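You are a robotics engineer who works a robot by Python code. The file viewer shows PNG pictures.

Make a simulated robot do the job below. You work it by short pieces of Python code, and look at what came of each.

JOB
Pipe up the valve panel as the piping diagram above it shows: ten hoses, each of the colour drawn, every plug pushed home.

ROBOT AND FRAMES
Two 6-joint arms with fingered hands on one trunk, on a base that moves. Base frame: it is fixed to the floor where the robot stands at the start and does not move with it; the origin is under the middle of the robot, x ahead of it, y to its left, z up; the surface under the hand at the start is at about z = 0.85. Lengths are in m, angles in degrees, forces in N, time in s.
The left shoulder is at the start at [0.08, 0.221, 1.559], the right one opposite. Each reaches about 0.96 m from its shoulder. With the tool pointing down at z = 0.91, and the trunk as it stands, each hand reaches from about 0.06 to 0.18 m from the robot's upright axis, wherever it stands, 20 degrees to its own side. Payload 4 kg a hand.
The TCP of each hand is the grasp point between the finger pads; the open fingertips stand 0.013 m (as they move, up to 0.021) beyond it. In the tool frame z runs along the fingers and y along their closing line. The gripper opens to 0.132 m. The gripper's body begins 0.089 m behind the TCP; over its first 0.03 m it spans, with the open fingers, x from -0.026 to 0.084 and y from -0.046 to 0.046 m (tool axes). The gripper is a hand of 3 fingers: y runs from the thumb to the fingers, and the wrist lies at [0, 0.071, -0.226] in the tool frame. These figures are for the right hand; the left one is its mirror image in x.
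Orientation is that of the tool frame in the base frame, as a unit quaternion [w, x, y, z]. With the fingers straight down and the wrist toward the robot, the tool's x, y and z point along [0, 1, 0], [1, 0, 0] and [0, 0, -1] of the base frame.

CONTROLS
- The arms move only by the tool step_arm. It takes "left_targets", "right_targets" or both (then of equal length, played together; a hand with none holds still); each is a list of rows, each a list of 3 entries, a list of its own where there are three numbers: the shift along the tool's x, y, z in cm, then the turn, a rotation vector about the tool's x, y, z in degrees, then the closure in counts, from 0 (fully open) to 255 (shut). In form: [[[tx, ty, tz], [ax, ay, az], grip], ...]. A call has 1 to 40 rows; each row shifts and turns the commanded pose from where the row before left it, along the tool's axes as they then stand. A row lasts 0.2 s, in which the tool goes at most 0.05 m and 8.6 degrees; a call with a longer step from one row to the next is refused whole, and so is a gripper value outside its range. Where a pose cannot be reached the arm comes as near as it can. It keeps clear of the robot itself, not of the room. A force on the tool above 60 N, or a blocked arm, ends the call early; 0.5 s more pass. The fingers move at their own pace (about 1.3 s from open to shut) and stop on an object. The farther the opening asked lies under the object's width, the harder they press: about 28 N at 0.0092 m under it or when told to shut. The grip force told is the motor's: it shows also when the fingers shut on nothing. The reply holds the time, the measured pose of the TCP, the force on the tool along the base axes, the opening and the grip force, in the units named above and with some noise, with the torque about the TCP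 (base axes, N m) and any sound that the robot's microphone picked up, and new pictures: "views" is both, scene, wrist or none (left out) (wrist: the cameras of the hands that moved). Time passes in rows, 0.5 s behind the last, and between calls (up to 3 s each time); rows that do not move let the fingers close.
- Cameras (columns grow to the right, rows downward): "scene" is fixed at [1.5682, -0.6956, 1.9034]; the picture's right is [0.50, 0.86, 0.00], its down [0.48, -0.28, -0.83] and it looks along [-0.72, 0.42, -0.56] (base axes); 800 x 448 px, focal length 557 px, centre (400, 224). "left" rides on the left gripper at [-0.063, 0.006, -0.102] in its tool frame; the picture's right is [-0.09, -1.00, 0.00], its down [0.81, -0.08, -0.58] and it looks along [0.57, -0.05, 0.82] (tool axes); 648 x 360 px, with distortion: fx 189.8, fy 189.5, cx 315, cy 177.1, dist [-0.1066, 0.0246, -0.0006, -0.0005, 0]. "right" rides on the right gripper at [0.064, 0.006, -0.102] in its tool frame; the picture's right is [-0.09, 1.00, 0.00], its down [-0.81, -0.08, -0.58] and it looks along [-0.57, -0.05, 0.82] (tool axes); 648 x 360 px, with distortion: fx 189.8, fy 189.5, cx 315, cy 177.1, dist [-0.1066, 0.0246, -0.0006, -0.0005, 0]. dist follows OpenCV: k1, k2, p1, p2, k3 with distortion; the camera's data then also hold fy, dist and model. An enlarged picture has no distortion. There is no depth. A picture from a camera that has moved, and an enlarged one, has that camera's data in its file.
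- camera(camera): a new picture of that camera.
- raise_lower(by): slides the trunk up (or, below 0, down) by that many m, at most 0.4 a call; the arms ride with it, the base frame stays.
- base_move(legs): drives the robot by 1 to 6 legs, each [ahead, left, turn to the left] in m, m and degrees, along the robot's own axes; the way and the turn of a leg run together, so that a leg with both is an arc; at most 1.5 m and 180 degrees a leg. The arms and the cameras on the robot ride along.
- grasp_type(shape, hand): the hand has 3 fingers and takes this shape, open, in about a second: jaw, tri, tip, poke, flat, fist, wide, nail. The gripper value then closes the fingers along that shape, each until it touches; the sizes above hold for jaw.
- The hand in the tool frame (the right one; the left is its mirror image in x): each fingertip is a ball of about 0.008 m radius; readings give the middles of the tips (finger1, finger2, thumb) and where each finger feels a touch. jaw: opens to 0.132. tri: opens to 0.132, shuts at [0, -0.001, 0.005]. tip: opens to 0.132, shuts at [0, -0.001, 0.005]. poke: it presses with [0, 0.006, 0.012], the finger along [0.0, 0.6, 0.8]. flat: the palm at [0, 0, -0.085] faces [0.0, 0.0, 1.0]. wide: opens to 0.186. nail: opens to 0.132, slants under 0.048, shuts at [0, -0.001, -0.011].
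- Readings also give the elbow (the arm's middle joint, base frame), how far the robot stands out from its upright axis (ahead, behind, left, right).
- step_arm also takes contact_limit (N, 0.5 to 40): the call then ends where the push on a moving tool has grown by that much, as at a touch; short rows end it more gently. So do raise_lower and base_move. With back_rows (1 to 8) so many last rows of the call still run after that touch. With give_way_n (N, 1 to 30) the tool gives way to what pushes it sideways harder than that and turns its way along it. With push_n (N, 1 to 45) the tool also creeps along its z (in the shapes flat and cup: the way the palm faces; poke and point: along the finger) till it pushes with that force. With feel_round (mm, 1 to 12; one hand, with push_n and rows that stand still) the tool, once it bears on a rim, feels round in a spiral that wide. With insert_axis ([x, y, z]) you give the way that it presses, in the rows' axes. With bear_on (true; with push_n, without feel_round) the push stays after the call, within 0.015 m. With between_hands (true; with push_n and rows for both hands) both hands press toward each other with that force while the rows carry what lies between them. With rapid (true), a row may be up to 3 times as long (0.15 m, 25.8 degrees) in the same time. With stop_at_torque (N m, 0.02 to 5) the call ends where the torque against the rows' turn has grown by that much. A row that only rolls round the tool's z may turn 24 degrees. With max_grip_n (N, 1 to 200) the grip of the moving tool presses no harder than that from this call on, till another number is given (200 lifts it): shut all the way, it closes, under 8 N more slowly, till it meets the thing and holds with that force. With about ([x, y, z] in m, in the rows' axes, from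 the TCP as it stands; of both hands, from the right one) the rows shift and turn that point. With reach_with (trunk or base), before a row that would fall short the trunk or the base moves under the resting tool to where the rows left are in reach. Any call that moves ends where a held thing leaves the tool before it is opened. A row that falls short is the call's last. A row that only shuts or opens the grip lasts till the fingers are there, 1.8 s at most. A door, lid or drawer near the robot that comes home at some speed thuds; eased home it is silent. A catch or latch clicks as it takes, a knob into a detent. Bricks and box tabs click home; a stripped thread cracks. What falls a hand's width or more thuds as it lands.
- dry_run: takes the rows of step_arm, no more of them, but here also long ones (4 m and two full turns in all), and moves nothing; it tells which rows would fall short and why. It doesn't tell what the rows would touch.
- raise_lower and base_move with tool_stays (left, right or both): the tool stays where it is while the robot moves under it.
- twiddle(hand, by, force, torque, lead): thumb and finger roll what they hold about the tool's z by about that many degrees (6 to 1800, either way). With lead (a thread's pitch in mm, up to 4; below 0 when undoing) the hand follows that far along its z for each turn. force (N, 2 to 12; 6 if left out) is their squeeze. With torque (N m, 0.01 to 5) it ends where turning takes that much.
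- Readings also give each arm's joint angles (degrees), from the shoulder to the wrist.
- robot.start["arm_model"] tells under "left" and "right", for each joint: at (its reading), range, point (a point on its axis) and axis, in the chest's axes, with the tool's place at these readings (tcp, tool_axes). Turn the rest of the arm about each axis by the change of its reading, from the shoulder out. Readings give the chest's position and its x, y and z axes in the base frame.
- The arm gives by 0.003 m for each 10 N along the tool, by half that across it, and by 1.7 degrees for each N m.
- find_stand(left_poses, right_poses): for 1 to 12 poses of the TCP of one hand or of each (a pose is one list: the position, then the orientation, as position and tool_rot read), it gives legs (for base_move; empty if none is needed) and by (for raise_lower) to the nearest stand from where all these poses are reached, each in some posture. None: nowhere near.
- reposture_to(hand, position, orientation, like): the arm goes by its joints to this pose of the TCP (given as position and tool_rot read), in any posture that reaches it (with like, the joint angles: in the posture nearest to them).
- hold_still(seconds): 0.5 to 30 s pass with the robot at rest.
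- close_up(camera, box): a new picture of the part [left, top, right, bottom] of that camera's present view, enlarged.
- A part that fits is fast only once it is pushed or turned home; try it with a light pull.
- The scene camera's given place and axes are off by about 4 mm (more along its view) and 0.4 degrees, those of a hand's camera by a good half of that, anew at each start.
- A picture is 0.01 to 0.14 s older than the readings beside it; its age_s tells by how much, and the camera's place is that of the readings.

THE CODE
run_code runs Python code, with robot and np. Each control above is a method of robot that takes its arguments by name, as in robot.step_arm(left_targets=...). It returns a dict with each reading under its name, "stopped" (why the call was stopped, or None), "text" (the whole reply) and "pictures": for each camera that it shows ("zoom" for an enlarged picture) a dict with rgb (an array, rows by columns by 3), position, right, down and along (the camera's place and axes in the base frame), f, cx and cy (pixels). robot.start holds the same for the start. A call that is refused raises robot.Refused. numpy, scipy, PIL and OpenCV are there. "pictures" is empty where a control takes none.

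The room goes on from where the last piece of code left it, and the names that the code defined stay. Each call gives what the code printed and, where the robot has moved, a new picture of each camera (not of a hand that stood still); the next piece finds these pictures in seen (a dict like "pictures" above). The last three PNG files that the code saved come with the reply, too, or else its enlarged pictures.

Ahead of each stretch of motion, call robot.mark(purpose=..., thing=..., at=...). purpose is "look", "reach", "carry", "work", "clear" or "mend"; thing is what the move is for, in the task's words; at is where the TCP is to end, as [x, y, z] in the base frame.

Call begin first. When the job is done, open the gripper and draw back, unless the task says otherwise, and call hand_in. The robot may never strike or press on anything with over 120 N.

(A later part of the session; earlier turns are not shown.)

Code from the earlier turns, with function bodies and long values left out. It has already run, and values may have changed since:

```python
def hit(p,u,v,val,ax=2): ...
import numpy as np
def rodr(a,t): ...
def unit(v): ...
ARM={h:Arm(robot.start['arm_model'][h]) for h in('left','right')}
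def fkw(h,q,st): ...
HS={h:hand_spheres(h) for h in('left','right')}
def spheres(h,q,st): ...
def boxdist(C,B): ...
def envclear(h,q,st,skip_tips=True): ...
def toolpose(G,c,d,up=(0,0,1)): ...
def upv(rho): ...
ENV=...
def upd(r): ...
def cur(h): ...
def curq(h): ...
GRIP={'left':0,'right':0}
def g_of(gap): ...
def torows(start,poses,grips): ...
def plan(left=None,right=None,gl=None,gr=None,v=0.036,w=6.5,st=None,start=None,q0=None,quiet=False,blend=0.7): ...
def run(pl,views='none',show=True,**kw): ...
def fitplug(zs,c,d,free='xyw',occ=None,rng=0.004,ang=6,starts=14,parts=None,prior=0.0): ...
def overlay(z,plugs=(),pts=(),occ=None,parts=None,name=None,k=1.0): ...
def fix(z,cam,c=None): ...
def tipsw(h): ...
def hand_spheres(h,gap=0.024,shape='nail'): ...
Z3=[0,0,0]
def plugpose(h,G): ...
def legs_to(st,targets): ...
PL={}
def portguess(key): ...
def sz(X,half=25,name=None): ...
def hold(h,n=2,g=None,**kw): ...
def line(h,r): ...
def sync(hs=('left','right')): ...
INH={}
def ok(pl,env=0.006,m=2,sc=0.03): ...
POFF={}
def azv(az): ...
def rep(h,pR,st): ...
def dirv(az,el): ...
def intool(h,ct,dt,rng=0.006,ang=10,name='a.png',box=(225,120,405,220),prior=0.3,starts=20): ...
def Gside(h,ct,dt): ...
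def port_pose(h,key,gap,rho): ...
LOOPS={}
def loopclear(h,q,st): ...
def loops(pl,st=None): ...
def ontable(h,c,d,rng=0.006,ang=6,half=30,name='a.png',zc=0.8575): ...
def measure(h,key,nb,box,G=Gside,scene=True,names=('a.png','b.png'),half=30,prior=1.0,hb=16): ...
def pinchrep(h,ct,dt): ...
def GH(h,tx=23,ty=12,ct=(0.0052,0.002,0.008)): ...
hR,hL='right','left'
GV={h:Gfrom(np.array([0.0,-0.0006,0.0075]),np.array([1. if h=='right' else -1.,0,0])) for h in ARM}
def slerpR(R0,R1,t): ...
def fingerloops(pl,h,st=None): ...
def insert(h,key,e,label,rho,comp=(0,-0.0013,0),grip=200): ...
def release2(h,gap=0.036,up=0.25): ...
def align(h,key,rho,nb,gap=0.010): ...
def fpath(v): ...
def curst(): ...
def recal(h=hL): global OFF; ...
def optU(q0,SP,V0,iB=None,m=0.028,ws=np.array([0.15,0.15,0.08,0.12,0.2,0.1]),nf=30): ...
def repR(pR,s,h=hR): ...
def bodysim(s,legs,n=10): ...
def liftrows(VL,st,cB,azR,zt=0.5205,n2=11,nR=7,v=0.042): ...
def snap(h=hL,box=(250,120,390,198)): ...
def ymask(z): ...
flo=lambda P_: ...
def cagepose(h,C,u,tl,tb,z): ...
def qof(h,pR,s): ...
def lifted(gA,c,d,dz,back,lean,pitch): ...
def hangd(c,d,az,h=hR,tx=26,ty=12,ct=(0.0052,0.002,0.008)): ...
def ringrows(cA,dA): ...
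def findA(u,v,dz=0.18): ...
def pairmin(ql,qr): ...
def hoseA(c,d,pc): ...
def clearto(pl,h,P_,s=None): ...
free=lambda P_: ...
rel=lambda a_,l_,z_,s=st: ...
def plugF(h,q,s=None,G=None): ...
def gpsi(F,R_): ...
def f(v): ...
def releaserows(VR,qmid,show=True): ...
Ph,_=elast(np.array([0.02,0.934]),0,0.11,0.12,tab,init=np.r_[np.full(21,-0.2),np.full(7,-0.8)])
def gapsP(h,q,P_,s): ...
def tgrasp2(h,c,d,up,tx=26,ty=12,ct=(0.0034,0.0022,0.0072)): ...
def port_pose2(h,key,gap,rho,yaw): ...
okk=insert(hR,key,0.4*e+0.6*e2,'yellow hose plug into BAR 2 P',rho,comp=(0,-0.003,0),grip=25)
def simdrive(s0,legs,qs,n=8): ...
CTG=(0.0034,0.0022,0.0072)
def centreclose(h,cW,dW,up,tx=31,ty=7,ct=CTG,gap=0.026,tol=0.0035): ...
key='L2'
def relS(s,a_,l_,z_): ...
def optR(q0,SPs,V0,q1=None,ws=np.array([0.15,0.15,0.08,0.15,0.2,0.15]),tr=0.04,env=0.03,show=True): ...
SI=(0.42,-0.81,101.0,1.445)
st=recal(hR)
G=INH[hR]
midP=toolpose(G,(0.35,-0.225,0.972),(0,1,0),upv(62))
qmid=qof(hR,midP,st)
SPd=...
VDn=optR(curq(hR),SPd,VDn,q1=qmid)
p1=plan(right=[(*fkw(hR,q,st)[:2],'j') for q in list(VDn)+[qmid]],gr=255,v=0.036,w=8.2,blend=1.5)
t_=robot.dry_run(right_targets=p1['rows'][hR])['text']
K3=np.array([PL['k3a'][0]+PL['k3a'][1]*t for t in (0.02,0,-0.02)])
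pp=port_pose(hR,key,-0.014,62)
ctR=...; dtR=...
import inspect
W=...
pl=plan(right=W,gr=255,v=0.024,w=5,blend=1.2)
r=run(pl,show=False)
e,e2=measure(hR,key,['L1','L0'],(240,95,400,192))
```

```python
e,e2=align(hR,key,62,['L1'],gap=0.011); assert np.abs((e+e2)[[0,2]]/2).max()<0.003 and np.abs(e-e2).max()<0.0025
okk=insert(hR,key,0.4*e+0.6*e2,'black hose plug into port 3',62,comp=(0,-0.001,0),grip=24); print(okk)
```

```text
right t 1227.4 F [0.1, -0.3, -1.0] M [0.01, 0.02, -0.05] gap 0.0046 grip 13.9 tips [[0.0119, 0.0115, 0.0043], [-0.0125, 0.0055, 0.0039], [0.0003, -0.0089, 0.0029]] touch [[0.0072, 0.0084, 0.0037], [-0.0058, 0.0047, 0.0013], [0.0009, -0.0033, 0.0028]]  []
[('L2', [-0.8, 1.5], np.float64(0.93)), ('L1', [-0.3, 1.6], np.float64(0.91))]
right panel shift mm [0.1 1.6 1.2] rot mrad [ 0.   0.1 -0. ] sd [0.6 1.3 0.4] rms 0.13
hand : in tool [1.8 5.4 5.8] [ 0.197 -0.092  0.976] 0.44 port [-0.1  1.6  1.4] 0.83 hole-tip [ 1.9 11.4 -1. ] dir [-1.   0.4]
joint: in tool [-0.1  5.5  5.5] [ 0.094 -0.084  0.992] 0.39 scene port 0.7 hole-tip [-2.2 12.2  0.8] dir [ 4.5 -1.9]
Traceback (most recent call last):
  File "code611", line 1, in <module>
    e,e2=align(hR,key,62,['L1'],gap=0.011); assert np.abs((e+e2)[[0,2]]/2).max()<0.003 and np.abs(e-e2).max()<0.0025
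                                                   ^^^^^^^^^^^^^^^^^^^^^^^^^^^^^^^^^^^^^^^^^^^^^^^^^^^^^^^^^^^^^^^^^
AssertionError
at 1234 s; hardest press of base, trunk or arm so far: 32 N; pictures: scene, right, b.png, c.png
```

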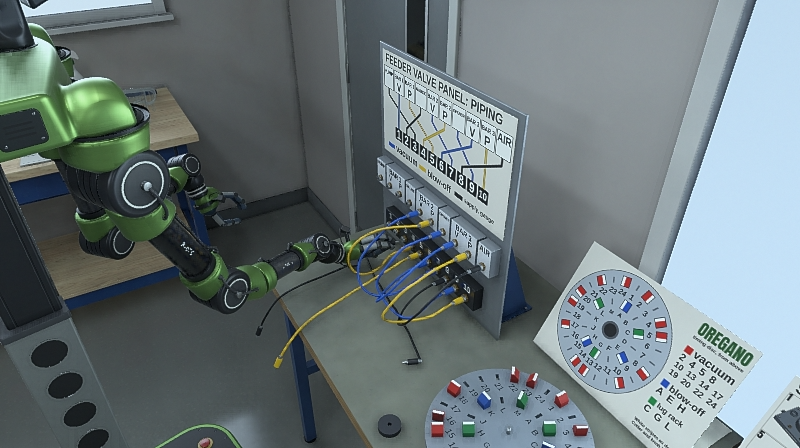

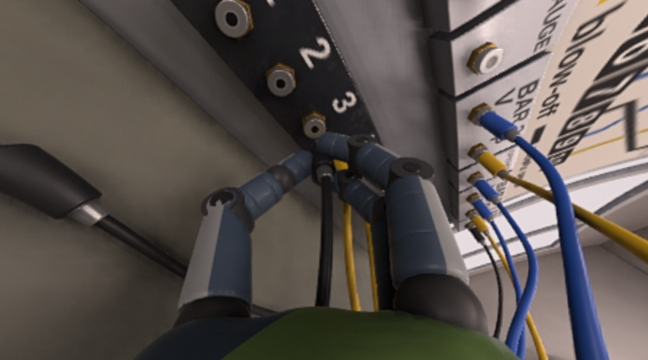

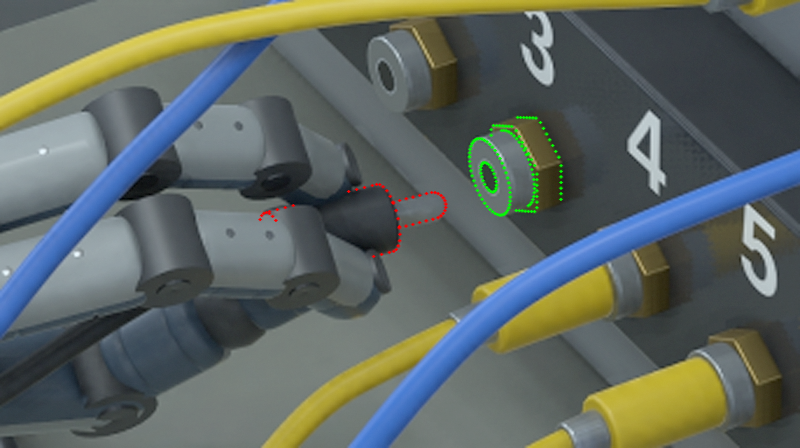

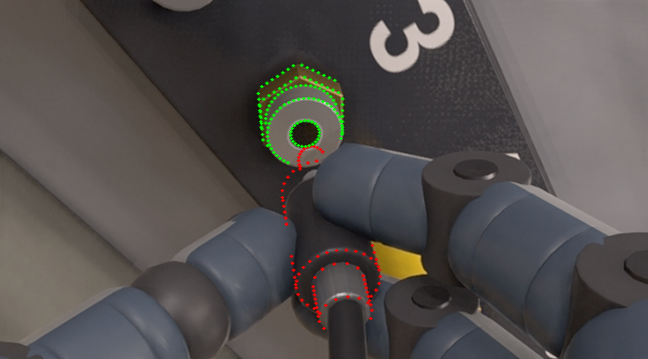

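```python
INH[hR]=Gside(hR,np.array([0.0003,0.0055,0.0055]),unit([0.07,-0.085,0.99]))
e,e2=measure(hR,key,[],(240,95,400,192),prior=2.0,names=('c.png','b.png'))
if np.abs(e-e2).max()<0.002:
    e,e2=align(hR,key,62,[],gap=0.010)
```

```text
[('L2', [-0.8, 1.6], np.float64(0.93))]
right panel shift mm [-0.5  0.6  1.5] rot mrad [ 0. -0.  0.] sd [3.9 6.9 1.6] rms 0.01
hand : in tool [0.4 5.5 5.4] [ 0.082 -0.064  0.995] 0.53 port [-0.6  0.6  1.5] 0.87 hole-tip [-2.9 11.2  0.4] dir [ 5.7 -1.2]
joint: in tool [0.1 5.5 4.2] [ 0.06  -0.068  0.996] 0.43 scene port 0.7 hole-tip [-3.4 12.5  0.9] dir [ 6.7 -2. ]
right t 1244.8 F [-0.2, 0.1, -1.3] M [-0.01, -0.03, -0.02] gap 0.0045 grip 14.8 tips [[0.0123, 0.0107, 0.0031], [-0.0126, 0.004, 0.0045], [0.0003, -0.0089, 0.0029]] touch [[0.0072, 0.0069, 0.0041], [-0.007, 0.0036, 0.0022], [0.0009, -0.0028, 0.0032]]  []
[('L2', [0.2, 0.7], np.float64(0.9))]
right panel shift mm [0.2 0.  0.7] rot mrad [ 0. -0. -0.] sd [3.3 7.2 1.4] rms 0.0
hand : in tool [0.2 5.5 5.1] [ 0.061 -0.019  0.998] 0.5 port [0.  0.  0.7] 0.86 hole-tip [-0.9 11.4 -0.7] dir [2.  1.7]
joint: in tool [-0.1  5.3  5.2] [ 0.043 -0.035  0.998] 0.45 scene port 0.7 hole-tip [-1.4 11.3  0.3] dir [2.5 0.5]
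at 1250 s; hardest press of base, trunk or arm so far: 32 N; pictures: scene, right, b.png, c.png
```

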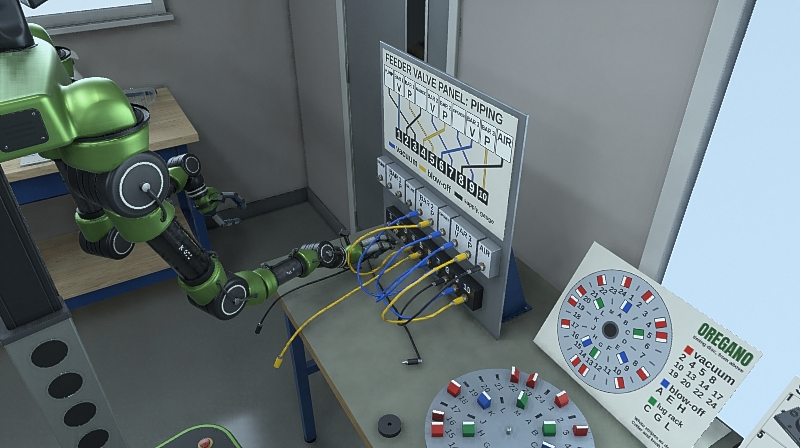

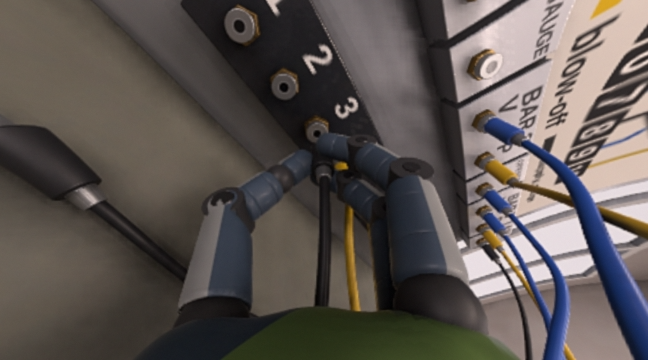

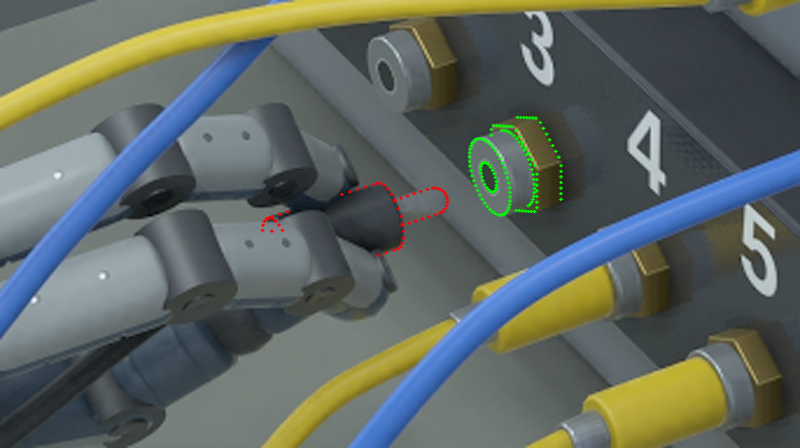

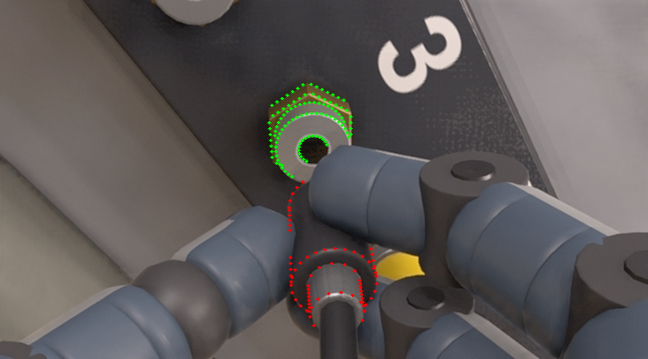

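```python
okk=insert(hR,key,0.25*e+0.75*e2+np.array([-0.0003,0,0]),'black hose plug into port 3',62,comp=(0,-0.001,0),grip=24); print(okk)
```

```text
right t 1252.8 F [0.2, 2.0, -1.0] M [-0.07, 0.0, -0.03] gap 0.0042 grip 15.9 tips [[0.0116, 0.0098, 0.0032], [-0.0126, 0.004, 0.0045], [-0.0003, -0.0076, 0.0026]] touch [[0.0065, 0.0069, 0.0037], [-0.0071, 0.0053, 0.0027], [0.0013, -0.0019, 0.0032]] stopped in row 10 (right hand): the force on the tool changed by as mu []
moved [-1.  18.4  0.9] stem in about 7.1 rows 10
port [0.8 0.  1.1] 0.84 | gap mm 7.7 tilt deg x,z [ 3.3 -1.1] mouth [-0.1  0. ] score 0.53 in tool [-0.2  5.9  4.8]
right t 1255.4 F [2.4, -17.5, 3.3] M [0.19, 0.0, -0.03] gap 0.0043 grip 23.7 tips [[0.0118, 0.0109, 0.0037], [-0.012, 0.0028, 0.003], [0.0006, -0.0065, 0.0023]] touch [[0.007, 0.0091, 0.0065], [-0.0073, 0.0046, 0.0035], [0.0012, -0.001, 0.0028]]  ['heard: snap']
moved [-1.6  7.7 -3.2] ['heard: snap']
True
at 1255 s; hardest press of base, trunk or arm so far: 32 N; pictures: scene, right, a.png, b.png
```

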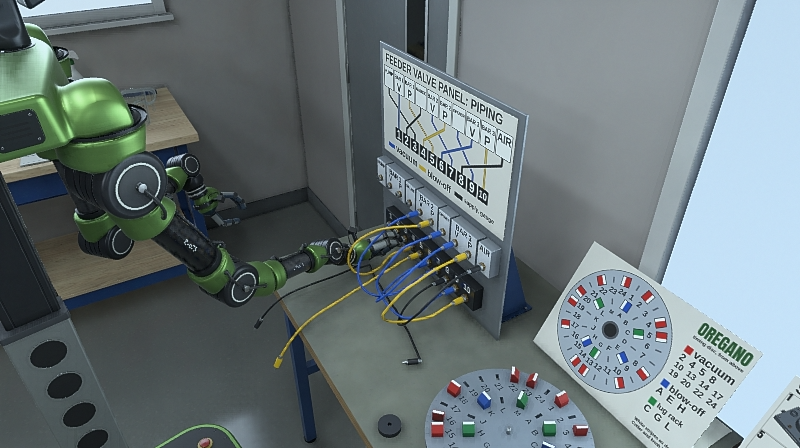

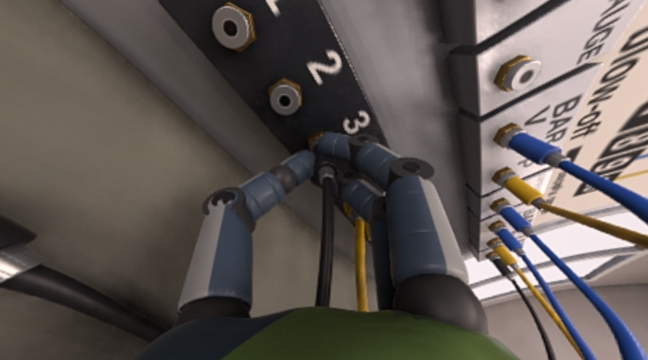

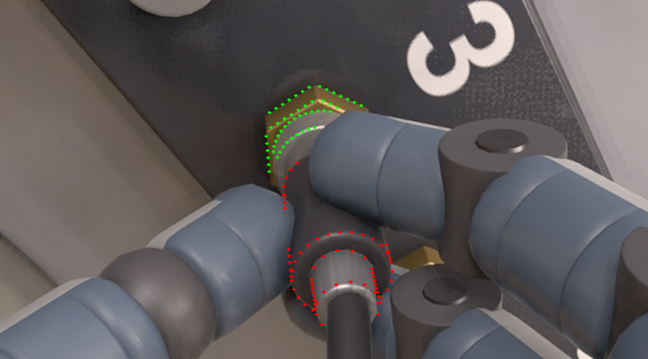

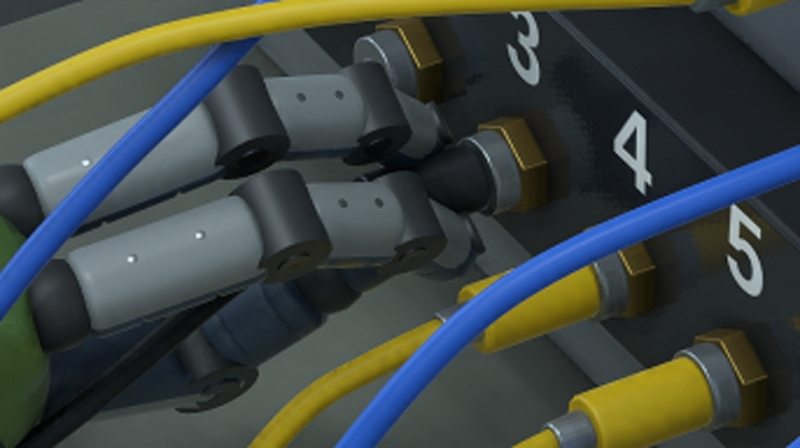

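```python
robot.mark(purpose='clear',thing='black hose plug in port 3',at=[0.30,-0.2,1.0])
release2(hR); st=curst(); p,R=cur(hR); xs=R[:,0]
W=[(p+0.028*xs+[-0.004,-0.016,0],R,'l'),(p+[-0.062,-0.05,0.03],R,'l'),(p+[-0.085,-0.11,0.055],R,'l'),(p+[-0.095,-0.16,0.07],R,'l')]
plR=plan(right=W,v=0.03,w=7,blend=1.2); fingerloops(plR,hR); loops(plR); ok(plR)
r=run(plR,show=False); line(hR,r); sync()
z=sz((0.38,-0.22,0.86),75,'b.png'); zk=fix(sz((0.31,-0.09,0.8575),16),'scene'); f_=fitplug([zk],*PL['k3a'],'xyw',rng=0.006,ang=12,starts=30); PL['k3a']=f_[:2]; print(f_); overlay(zk,[PL['k3a']],name='a.png')
HS[hR]=hand_spheres(hR,0.021,'jaw'); ck,dk=PL['k3a']
def leaned(c,d,ln):
    p_,R_=toolpose(GV[hR],c,d); Rr=rodr(np.array(d),np.radians(-ln)); piv=p_+R_@np.array([0,-0.018,0.014]); return piv+Rr@(p_-piv),Rr@R_
for s in ((0.28,-0.715,108,1.552),(0.28,-0.68,106,1.552)):
  for ln in (0,8,12,16,20):
    g_=leaned(ck,dk,ln); q=qof(hR,g_,s)
    if q is None: print(ln,'none'); continue
    C_,r_=spheres(hR,q,s); nm=[k for k in ENV if k!='table']; D=boxdist(C_,np.array([ENV[k] for k in nm]))-r_[:,None]; i,j=np.unravel_index(D.argmin(),D.shape); print(ln,g_[1][:,2].round(2),q.round().tolist(),round(D.min(),3),i,nm[j],loopclear(hR,q,s)[:2])
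```

```text
right t 1256.6 F [-0.1, 0.9, 0.0] M [-0.04, 0.0, -0.01] gap 0.0414 grip 0.0 tips [[0.0119, 0.0282, 0.0045], [-0.0114, 0.031, 0.0049], [-0.0006, -0.0281, 0.0043]] touch None  []
right 9 rows {'margin': (56.8, 0, 'J2'), 'env': (0.023, 0, 0, 'L2'), 'trunk': 0.073, 'jump': 5} end [-37.   5.  89. -37. -49.  80.]
arm-arm (0.217, 8)
fingers to loops [25, 45, 68, 88, 90, 96, 105, 111, 114]
right loops (0.018, 'L3', 28, 44) row 0 [18, 40, 68, 89, 91, 96, 106, 112, 115]
right t 1259.5 F [0.8, 0.9, -0.8] M [0.03, 0.01, 0.02] gap 0.0368 grip 0.1 tips [[0.0122, 0.0261, 0.0043], [-0.0119, 0.0272, 0.0048], [-0.0002, -0.027, 0.0034]] touch None  []
(array([ 0.315 , -0.0847,  0.8575]), array([-0.9365,  0.3508,  0.    ]), np.float64(0.33415902786650237))
0 none
8 [ 0.05  0.13 -0.99] [3.0, 32.0, 38.0, 18.0, -97.0, 33.0] 0.003 28 U1 (0.092, 'L3')
12 [ 0.07  0.19 -0.98] [2.0, 28.0, 46.0, 16.0, -96.0, 35.0] 0.017 28 U1 (0.093, 'L3')
16 [ 0.1   0.26 -0.96] [1.0, 24.0, 52.0, 14.0, -95.0, 36.0] 0.033 28 U1 (0.095, 'L3')
20 [ 0.12  0.32 -0.94] [-0.0, 21.0, 57.0, 12.0, -94.0, 38.0] 0.037 14 apron (0.098, 'L3')
0 [ 0.  0. -1.] [2.0, 34.0, 32.0, 22.0, -100.0, 32.0] -0.029 28 U2 (0.085, 'L6')
8 [ 0.05  0.13 -0.99] [-0.0, 25.0, 50.0, 19.0, -101.0, 36.0] 0.002 28 U1 (0.092, 'L3')
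12 [ 0.07  0.19 -0.98] [-1.0, 22.0, 55.0, 17.0, -99.0, 37.0] 0.017 28 U1 (0.093, 'L3')
16 [ 0.1   0.26 -0.96] [-3.0, 19.0, 60.0, 15.0, -98.0, 39.0] 0.032 28 U1 (0.095, 'L3')
20 [ 0.12  0.32 -0.94] [-4.0, 16.0, 64.0, 13.0, -95.0, 40.0] 0.037 14 apron (0.097, 'L3')
at 1259 s; hardest press of base, trunk or arm so far: 32 N; pictures: scene, right, b.png, a.png
```

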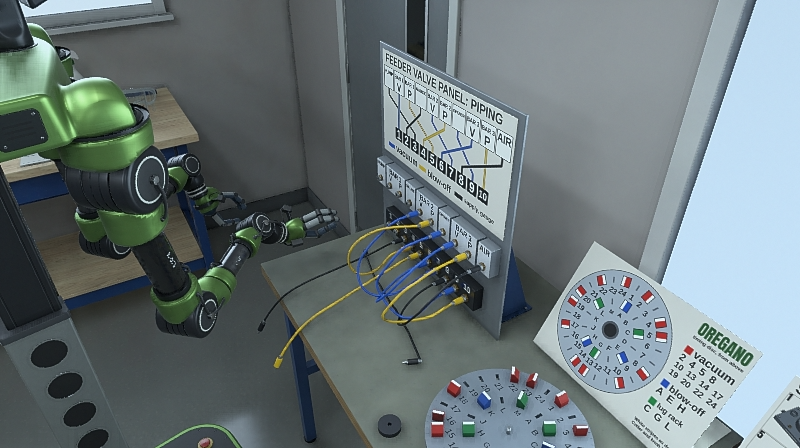

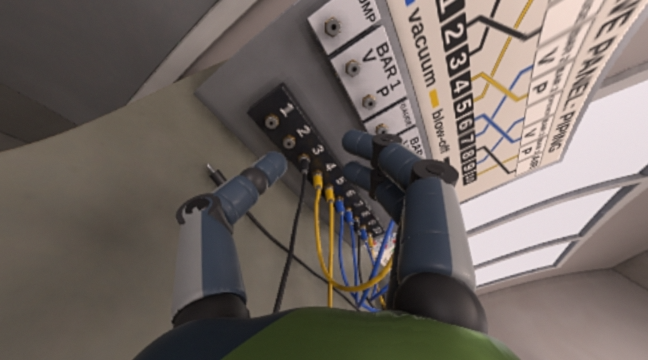

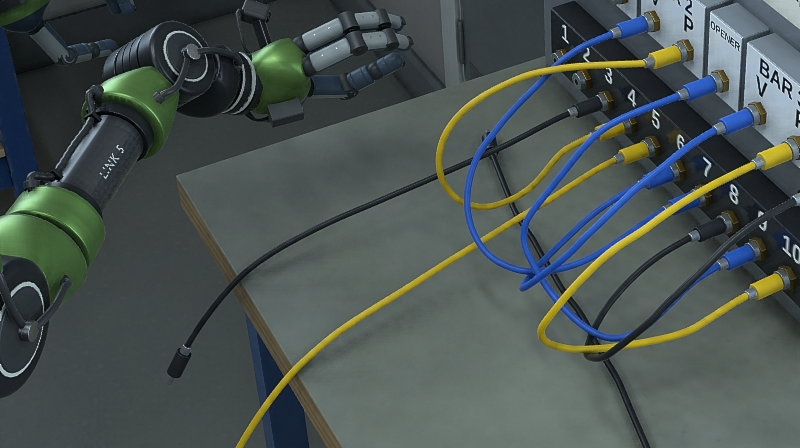

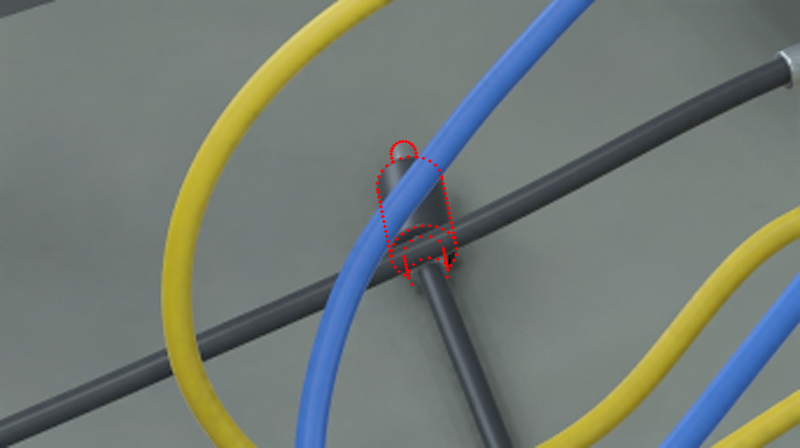

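```python
zb=fix(z,'scene'); ek=hit(zb,236,281,0.853,2); print(ek,hit(zb,178,362,0.76,2))
def trail(key,xe): 
    P_=portguess(key); return np.array([[P_[0]+(xe-P_[0])*min(y_/0.386,1.1)**1.3,-y_,z_] for y_,z_ in Ph])
LOOPS['L2']=trail('L2',ek[0])
SK=(0.28,-0.705,107,1.552); st=curst(); legs=legs_to(st,[SK[:3]]); sd=simdrive((*st[:3],SK[3]),legs,{h:curq(h) for h in ARM}); print(legs,sd); assert min(sd)>40
gK=leaned(ck,dk,13); robot.mark(purpose='reach',thing='last black hose, near plug lying on the table',at=gK[0].tolist())
r=upd(robot.raise_lower(by=round(float(SK[3]-st[3]),3))); assert not r['stopped']
r=upd(robot.base_move(legs=legs)); print(r['stopped'],r['clock']); sync(); st=recal(hR); print(np.round(st,3))
preK=(gK[0]-0.022*gK[1][:,2],gK[1],'j'); qp=qof(hR,preK,st); qm=(curq(hR)+qp)/2; pm,Rm=fkw(hR,qm,st)[:2]
pl=plan(right=[(pm+[0.0,-0.035,0],Rm,'j'),preK],gr=g_of(0.021),v=0.036,w=8,blend=1.5); loops(pl); print([(envclear(hR,q,st)[0].round(3),envclear(hR,q,st)[2]) for q in pl['QQ'][hR][::2]]); t_=robot.dry_run(right_targets=pl['rows'][hR])['text']; print(t_[:80])
if t_.startswith('every row') and pl['rep'][hR]['env'][0]>0.017:
    r=run(pl,show=False); line(hR,r); sync(); st=recal(hR)
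    ck,dk=ontable(hR,ck,dk,rng=0.005,ang=8,half=30,name='a.png',zc=0.8565)
```

```text
[ 0.3767 -0.3864  0.853 ] [ 0.3539 -0.4489  0.76  ]
[[0.1316, 0.1115, 6.02]] [162, 151, 143, 138, 136, 139, 142, 152]
None 1263.6
model err mm [-0.9 -0.7  0.8] deg [-0.02  0.08 -0.09] elbow [ 0.4096 -0.5232  1.1851] [-2.9 -1.5  3.2] q [-37.1   4.8  89.3 -36.7 -48.7  79.7]
[  0.279  -0.704 106.822   1.553]
right 14 rows {'margin': (13.4, 13, 'J4'), 'env': (0.033, 13, 28, 'U1'), 'trunk': 0.074, 'jump': 5} end [  -0.   23.   57.   16. -102.   38.]
arm-arm (0.224, 0)
right loops (0.054, 'L2', 2, 4) row 13 [261, 259, 255, 235, 204, 174, 148, 125, 106, 91, 78, 65, 56, 54]
[(np.float64(0.143), 'blocks'), (np.float64(0.108), 'blocks'), (np.float64(0.085), 'U0'), (np.float64(0.088), 'manif'), (np.float64(0.058), 'table'), (np.float64(0.041), 'table'), (np.float64(0.035), 'table')]
every row is in reach
right fingertips at the last pose, as now bent (base frame
right t 1267.6 F [-1.0, -0.1, 0.0] M [0.02, 0.0, 0.01] gap 0.0203 grip 0.0 tips [[0.0123, 0.019, 0.0052], [-0.0123, 0.0185, 0.0066], [-0.0005, -0.0192, 0.0039]] touch None  []
model err mm [ 1.2 -1.2 -0.2] deg [-0.24  0.03 -0.05] elbow [ 0.4147 -0.3909  1.2227] [ 0.9 -1.5  2.4] q [  -0.3   22.8   57.6   16.3 -101.8   38. ]
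plug [ 0.3128 -0.0844  0.8565] [-0.9404  0.3401  0.    ] 0.32 | free z [ 0.3144 -0.0846  0.8538] 0.38
at 1268 s; hardest press of base, trunk or arm so far: 32 N; pictures: scene, right, left, a.png
```

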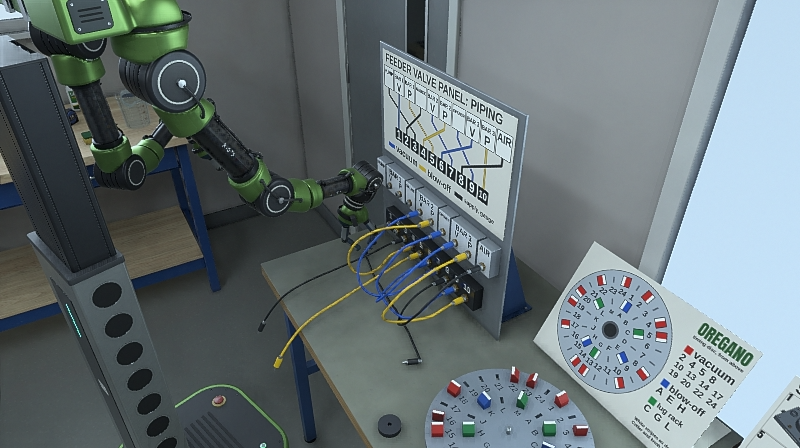

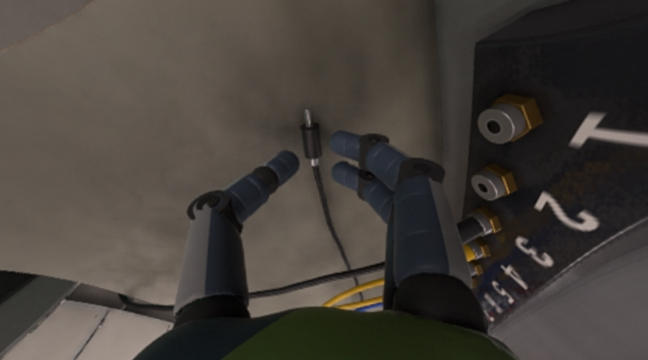

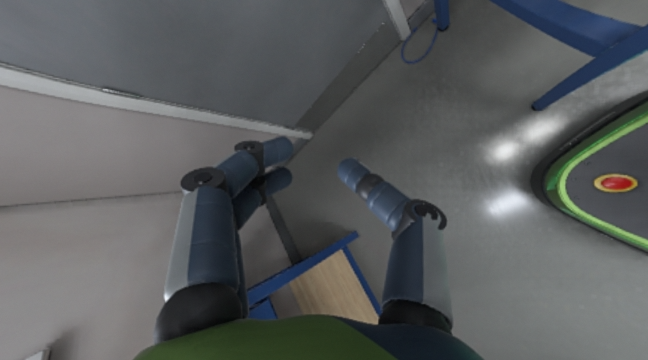

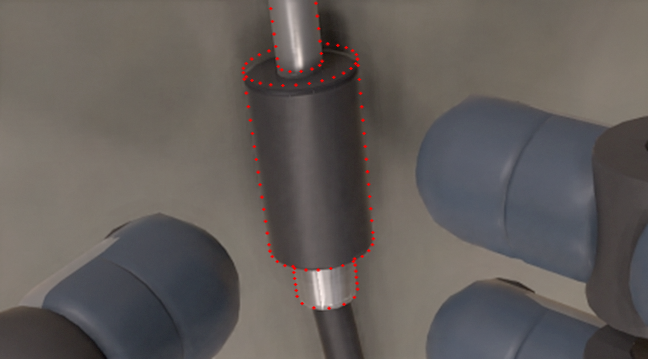

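```python
ck=np.array([0.3146,-0.0846,0.8565]); gK=leaned(ck,dk,13)
pl=plan(right=[(gK[0]+[0,0,0.011],gK[1],'l'),(gK[0]+[0,0,-0.006],gK[1],'l')],gr=g_of(0.019),v=0.005,w=3,quiet=True); print(pl['rep'])
r=run(pl,contact_limit=2.0,show=False); line(hR,r); sync((hR,)); p,R=cur(hR); print(tipsw(hR)[:,2])
ct,dt,_=intool(hR,R.T@(ck-p),(1,0,0),rng=0.003,ang=6,box=(250,110,390,188),name='b.png')
if abs(ct[0])<0.004:
    r=hold(hR,1,255,push_n=3,max_grip_n=4); line(hR,r); sync((hR,)); p,R=cur(hR); zc=ck[2]+(p[2]-gK[0][2])
    W=[(*leaned((x_,y_,zc),azv(a_),l_),'l') for x_,y_,a_,l_ in ((0.308,-0.095,163,11),(0.285,-0.125,175,4),(0.25,-0.158,188,0),(0.212,-0.18,196,0))]
    pl=plan(right=W,gr=255,v=0.018,w=4,blend=1.2); loops(pl)
    def topgap(q):
        C_,r_=spheres(hR,q,st); return int((boxdist(C_,np.array([ENV[k] for k in ENV if k not in('table','apron')]))-r_[:,None]).min()*1e3)
    tg=[topgap(q) for q in pl['QQ'][hR]]; print(tg); assert min(tg)>15 and pl['rep'][hR]['margin'][0]>1
    robot.mark(purpose='carry',thing='last black hose: its plug to the table edge, to be gripped lengthwise',at=pl['end'][hR][0].tolist())
    r=run(pl,show=False,push_n=2.5); line(hR,r); sync((hR,)); print(tipsw(hR)[:,2]); ct,dt,_=intool(hR,(0,0,0.0095),(1,0,0),rng=0.003,ang=8,box=(250,120,390,198),name='a.png')
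```

```text
{'right': {'margin': (13.3, 0, 'J4'), 'env': (0.007, 7, 14, 'table'), 'trunk': 0.214, 'jump': 2}}
right t 1269.7 F [1.3, 0.0, 2.9] M [-0.05, 0.02, -0.01] gap 0.0179 grip 0.1 tips [[0.0117, 0.0175, 0.0059], [-0.0123, 0.0184, 0.0052], [0.0, -0.0176, 0.0039]] touch [None, None, [-0.0007, -0.0188, 0.0144]] stopped in row 8 (right hand): the force on the tool changed by as muc []
[0.8663 0.8671 0.8603]
right in tool [-0.  -0.1 13.7] dir [ 0.999 -0.001 -0.037] score 0.43
right t 1271.3 F [1.4, -0.3, 1.9] M [0.0, -0.03, 0.01] gap 0.0051 grip 3.6 tips [[0.0129, 0.0126, 0.0065], [-0.0126, 0.0119, 0.0064], [-0.0004, -0.0122, 0.0039]] touch [[0.0108, 0.0066, 0.0083], [-0.0106, 0.0064, 0.0085], [0.0004, -0.0052, 0.0073]]  []
right 13 rows {'margin': (7.1, 10, 'J4'), 'env': (0.013, 10, 0, 'table'), 'trunk': 0.225, 'jump': 2} end [ -15.   31.   39.   10. -108.   15.]
arm-arm (0.3, 12)
right loops (0.053, 'L2', 4, 3) row 0 [53, 58, 64, 70, 78, 87, 97, 108, 120, 130, 141, 149, 152]
[20, 20, 20, 19, 19, 21, 24, 27, 32, 39, 51, 62, 65]
right t 1274.4 F [1.5, 0.0, 3.7] M [0.03, -0.02, -0.02] gap 0.0051 grip 4.4 tips [[0.0124, 0.0109, 0.005], [-0.0125, 0.0111, 0.0052], [0.0003, -0.0098, 0.0042]] touch [[0.0122, 0.0061, 0.0102], [-0.0104, 0.006, 0.0101], [-0.0002, -0.0051, 0.0092]]  []
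[0.8663 0.8663 0.8672]
right in tool [ 0.5  0.9 13.9] dir [ 0.999  0.003 -0.037] score 0.35
at 1274 s; hardest press of base, trunk or arm so far: 32 N; pictures: scene, right, b.png, a.png
```

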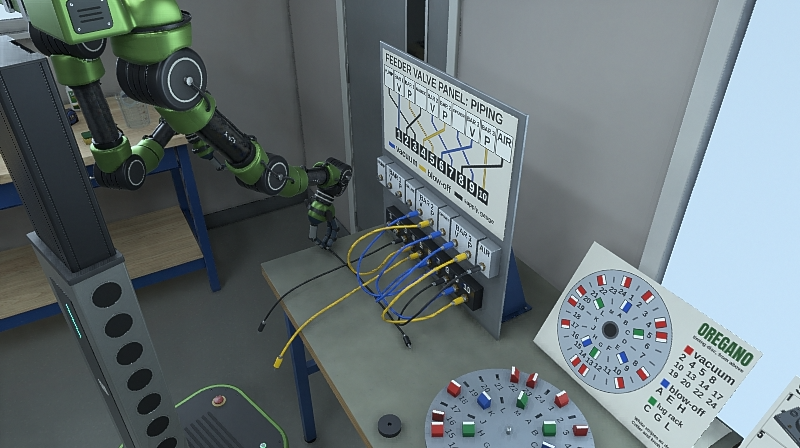

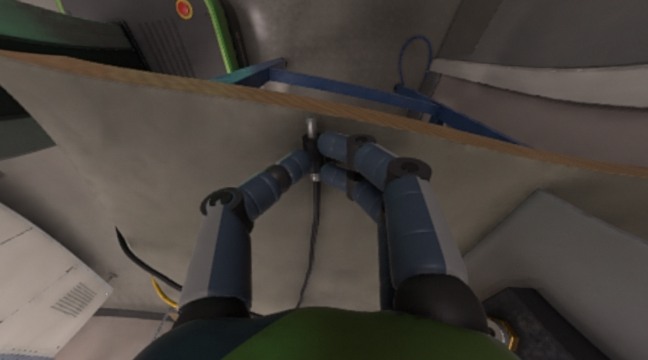

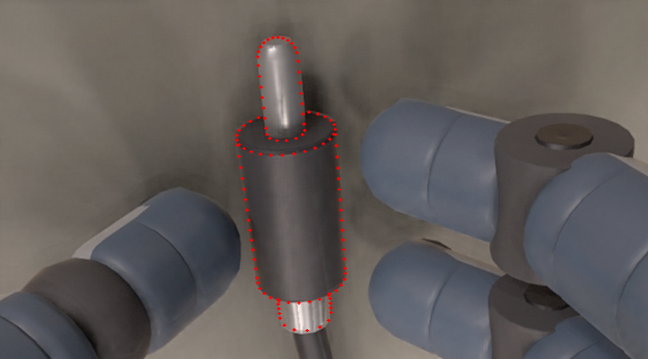

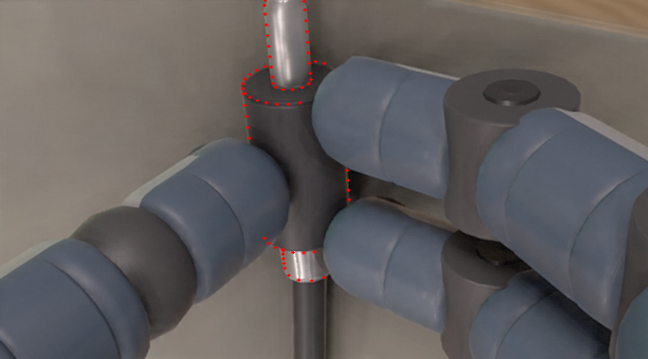

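```python
g=int(g_of(0.018)); r=upd(robot.step_arm(right_targets=[[[0.03,0.05,0],Z3,g],[[0,0,0.25],Z3,g],[[0,0,0.25],Z3,g],[Z3,Z3,g],[Z3,Z3,g],[Z3,Z3,255]],push_n=4,max_grip_n=7)); GRIP[hR]=255; line(hR,r); sync((hR,)); st=recal(hR); print(tipsw(hR)[:,2])
ct,dt,_=intool(hR,(0,0,0.0095),(1,0,0),rng=0.003,ang=8,box=(250,120,390,198),name='b.png')
if ct[2]<0.0112 and abs(ct[0])<0.004:
    INH[hR]=GV[hR]; c0,d0,_=plugpose(hR,GV[hR]); zc=c0[2]
    W=[(*toolpose(GV[hR],(x_,y_,zc+z_),azv(a_)),'l') for x_,y_,z_,a_ in ((c0[0]-0.012,c0[1]-0.005,0.002,198),(0.165,-0.207,0.002,202),(0.136,-0.222,-0.003,202))]
    pl=plan(right=W,gr=255,v=0.022,w=4,blend=1.2,quiet=True); ok(pl) if pl['rep'][hR]['env'][0]>0.02 else print(pl['rep'])
    r=run(pl,show=False); line(hR,r); sync((hR,)); ct,dt,_=intool(hR,(0,0,0.009),(1,0,0),rng=0.003,ang=8,box=(250,120,390,198),name='a.png')
```

```text
right t 1276.9 F [0.67, -0.14, 6.47] M [-0.02, 0.04, -0.02] gap 0.0132 grip 6.5 tips [[0.0114, 0.0131, 0.0047], [-0.0117, 0.0124, 0.0049], [-0.0002, -0.0168, 0.0039]] touch [[0.0132, 0.01, 0.0123], [-0.0097, 0.005, 0.005], [0.0009, -0.0126, 0.0092]]  []
model err mm [-1.1  0.9  2.9] deg [ 0.02 -0.13 -0.07] elbow [ 0.351  -0.3743  1.2513] [ 0.1 -2.1  3.4] q [ -14.6   30.7   37.8   10.3 -107.    15.4]
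[0.8595 0.8595 0.8603]
right in tool [-2.5 -1.3 10.5] dir [0.999 0.034 0.005] score 0.42
{'right': {'margin': (8.0, 0, 'J4'), 'env': (0.014, 0, 7, 'table'), 'trunk': 0.233, 'jump': 4}}
right t 1279.4 F [0.2, 0.7, -0.5] M [0.01, 0.01, 0.01] gap 0.0132 grip 7.2 tips [[0.0114, 0.0131, 0.0047], [-0.0117, 0.0124, 0.0049], [-0.0003, -0.015, 0.0037]] touch [[0.0121, 0.0067, 0.005], [-0.0113, 0.0063, 0.0049], [-0.0001, -0.0079, 0.0039]]  []
right in tool [-1.8 -0.5  8.8] dir [ 0.999  0.034 -0.015] score 0.55
at 1279 s; hardest press of base, trunk or arm so far: 32 N; pictures: scene, right, b.png, a.png
```

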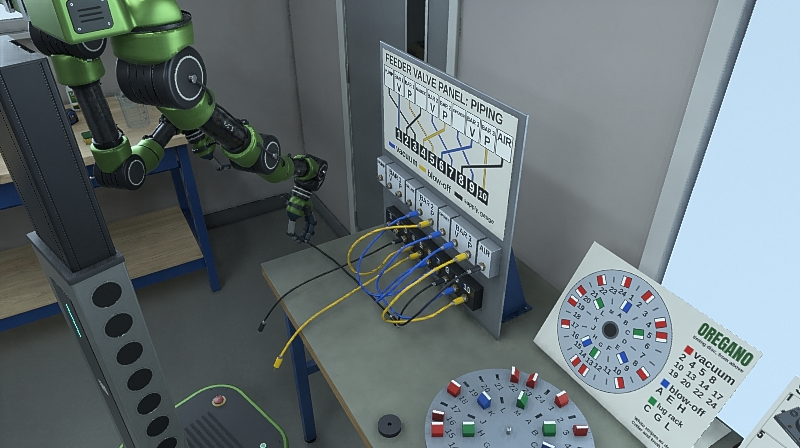

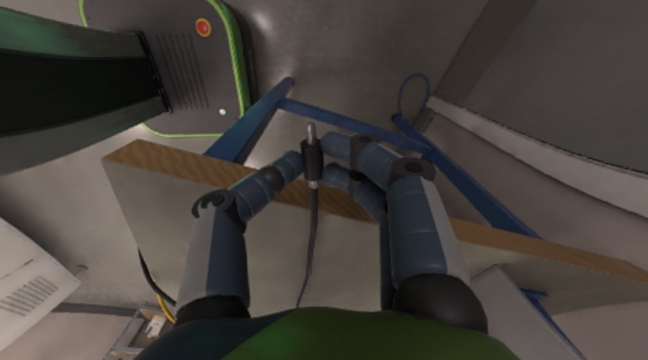

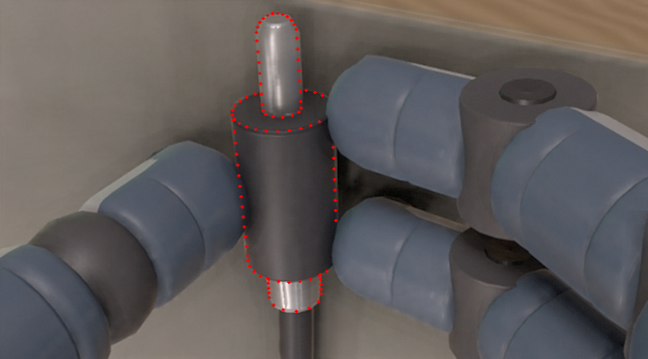

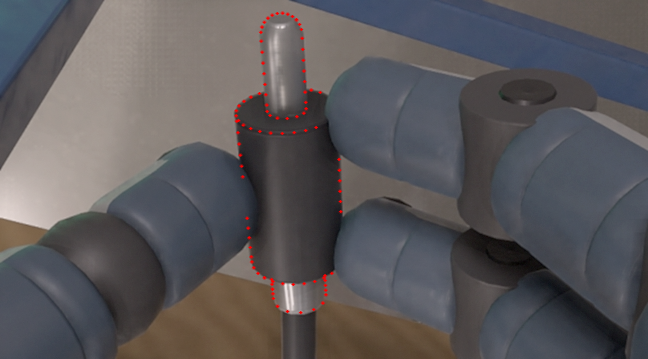

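```python
def edgeregrip(ct,dt):
    st=recal(hR); p,R=cur(hR); cE=p+R@(ct-[0,0,0.0015]); azE=np.degrees(np.arctan2(*(R@dt)[[1,0]]))%360; print(cE,azE)
    cD=cE+[-0.001,0.003,-0.0145]; dD=dirv(azE-7,-22); gX=toolpose(GH(hR,tx=31,ty=7,ct=CTG),cD,dD,(0,0,1)); HS[hR]=hand_spheres(hR,0.028,'jaw'); print(rep(hR,gX,st))
    PP=[]; n=6
    for t in np.arange(1,n+1)/n:
        Rt=slerpR(R,gX[1],t); ctl=(1-t)*(ct-[0,0,0.0015])+t*np.array(CTG); cw=cE+(cD-cE)*min(1,t*1.6); PP.append((cw-Rt@ctl,Rt))
    eg=[int(envclear(hR,qof(hR,x_,st),st)[0]*1e3) for x_ in PP]; print(eg); assert min(eg)>3
    rows=torows((p,R),PP,[int(g_of(0.028))]*n); assert max(np.linalg.norm(r_[1]) for r_ in rows)<8.6
    robot.mark(purpose='reach',thing='plug at the table edge: grip it lengthwise',at=gX[0].tolist())
    r=upd(robot.step_arm(right_targets=rows)); GRIP[hR]=rows[-1][2]; line(hR,r); sync((hR,)); p,R=cur(hR)
    c_,d_,s_=intool(hR,R.T@(cD-p),R.T@dD,rng=0.006,ang=10,box=(235,105,405,200),name='c.png',starts=40,prior=0.05); print('world',p+R@c_,R@d_); return c_,d_,s_,p+R@c_,R@d_
def closehere(h,c_,ct=CTG):
    mv=np.clip((c_-np.array(ct))*100,-0.45,0.45); GRIP[h]=255
    r=upd(robot.step_arm(**{h+'_targets':[[mv.round(3).tolist(),Z3,g_of(0.021)],[Z3,Z3,g_of(0.02)],[Z3,Z3,255]]},max_grip_n=15.5)); line(h,r)
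    c_,d_,_=intool(h,(0.003,0.003,0.007),(0.32,-0.2,0.92),rng=0.002,ang=8,box=(245,115,385,193)); pinchrep(h,c_,d_)
    INH[h]=Gside(h,c_,d_); HS[h]=hand_spheres(h,0.008,'jaw'); sync((h,)); return c_,d_
c_,d_,s_,cW,dW=edgeregrip(ct,dt)
if s_>0.42:
    if np.linalg.norm(c_-np.array(CTG))<0.0045 and 0.40<d_[0]<0.6 and -0.28<d_[1]<0.02: ctR,dtR=closehere(hR,c_)
    else: ctR,dtR=centreclose(hR,cW,dW,(0,0,1))
```

```text
model err mm [-0.1 -1.1 -2.6] deg [-0.01  0.05 -0.09] elbow [ 0.3047 -0.3763  1.2751] [ 4.3 -4.9  0.6] q [ -24.5   36.1   27.1   12.6 -101.6   17. ]
[ 0.1382 -0.2229  0.8513] 200.37213593543186
[-8, 21, 41, 38, -94, -8] m20/J4 env 0.009 table tr 0.19
[29, 25, 21, 16, 12, 8]
right t 1281.9 F [-1.4, -0.7, 0.0] M [0.03, -0.03, -0.02] gap 0.0268 grip 0.0 tips [[0.0119, 0.0213, 0.0046], [-0.0124, 0.0202, 0.0053], [0.0, -0.0228, 0.0041]] touch None  []
right in tool [1.7 5.  8.8] dir [ 0.549 -0.052  0.834] score 0.52
world [ 0.1389 -0.217   0.8351] [-0.9267 -0.1659 -0.3371]
right t 1284.3 F [0.22, 0.07, -0.15] M [0.03, 0.01, 0.0] gap 0.0074 grip 0.1 tips [[0.012, 0.0138, 0.0055], [-0.0125, 0.0105, 0.0055], [-0.0008, -0.0146, 0.0041]] touch [None, [-0.0066, 0.0072, 0.0013], [0.0035, -0.0057, 0.0045]]  []
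right in tool [4.7 0.9 7.3] dir [ 0.562 -0.083  0.823] score 0.44
f1 axial 1.6 radial [ 6.4 13.1 -3.1] 14.9
f2 axial -11.9 radial [-10.5   8.6   8. ] 15.8
th axial -4.4 radial [ -3.  -15.8   0.5] 16.1
at 1285 s; hardest press of base, trunk or arm so far: 32 N; pictures: scene, right, c.png, a.png
```

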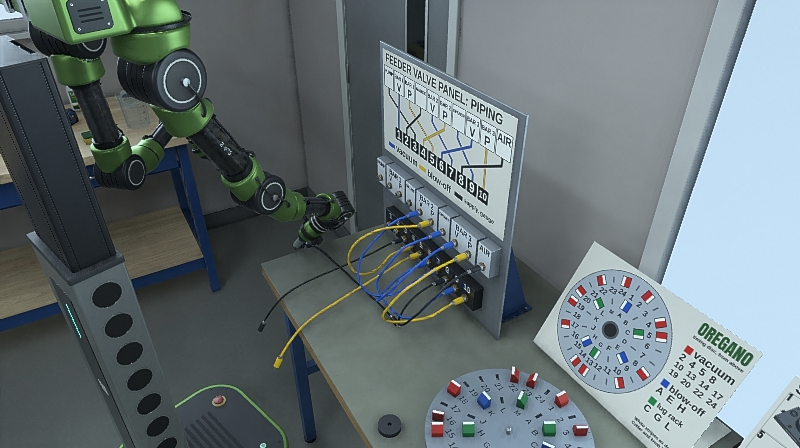

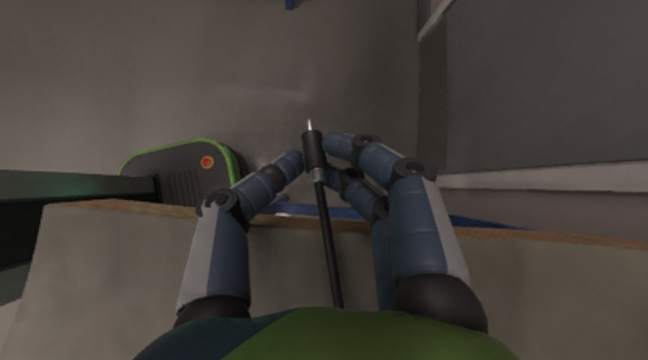

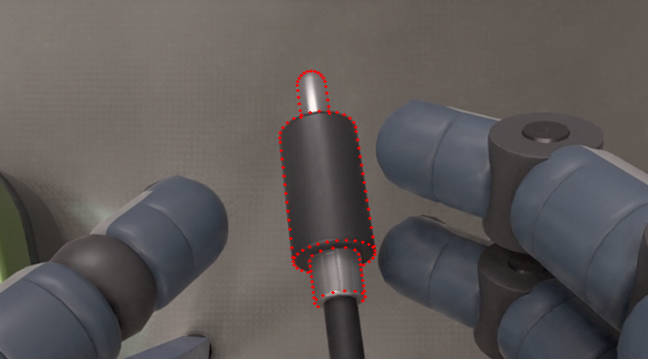

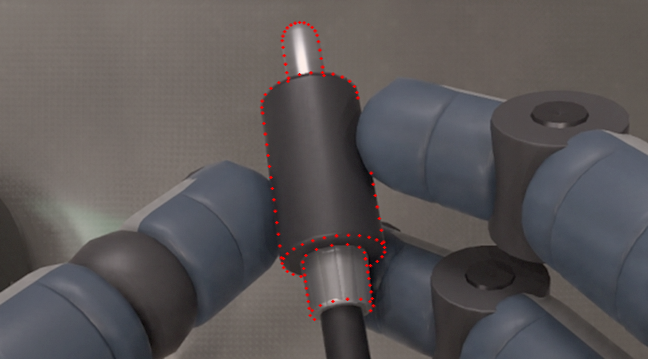

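```python
r=hold(hR,2,255,max_grip_n=15.5); line(hR,r); sync((hR,))
ctR,dtR,_=intool(hR,(0.003,0.003,0.007),(0.36,-0.18,0.92),rng=0.002,ang=8,box=(245,115,385,193)); pinchrep(hR,ctR,dtR); INH[hR]=Gside(hR,ctR,dtR)
```

```text
right t 1285.6 F [-0.09, -0.1, 0.38] M [0.0, -0.01, 0.02] gap 0.0072 grip 12.1 tips [[0.0118, 0.0126, 0.005], [-0.0117, 0.003, 0.003], [0.0005, -0.0096, 0.0016]] touch [[0.0086, 0.0082, 0.0052], [-0.0062, 0.0057, -0.0034], [0.004, -0.0037, 0.0024]]  []
right in tool [4.8 2.2 6. ] dir [ 0.442 -0.216  0.871] score 0.47
f1 axial -0.0 radial [ 7.  10.4 -1. ] 12.6
f2 axial -10.1 radial [-12.1  -1.4   5.8] 13.5
th axial -3.2 radial [ -2.9 -12.5  -1.6] 12.9
at 1286 s; hardest press of base, trunk or arm so far: 32 N; pictures: scene, a.png
```

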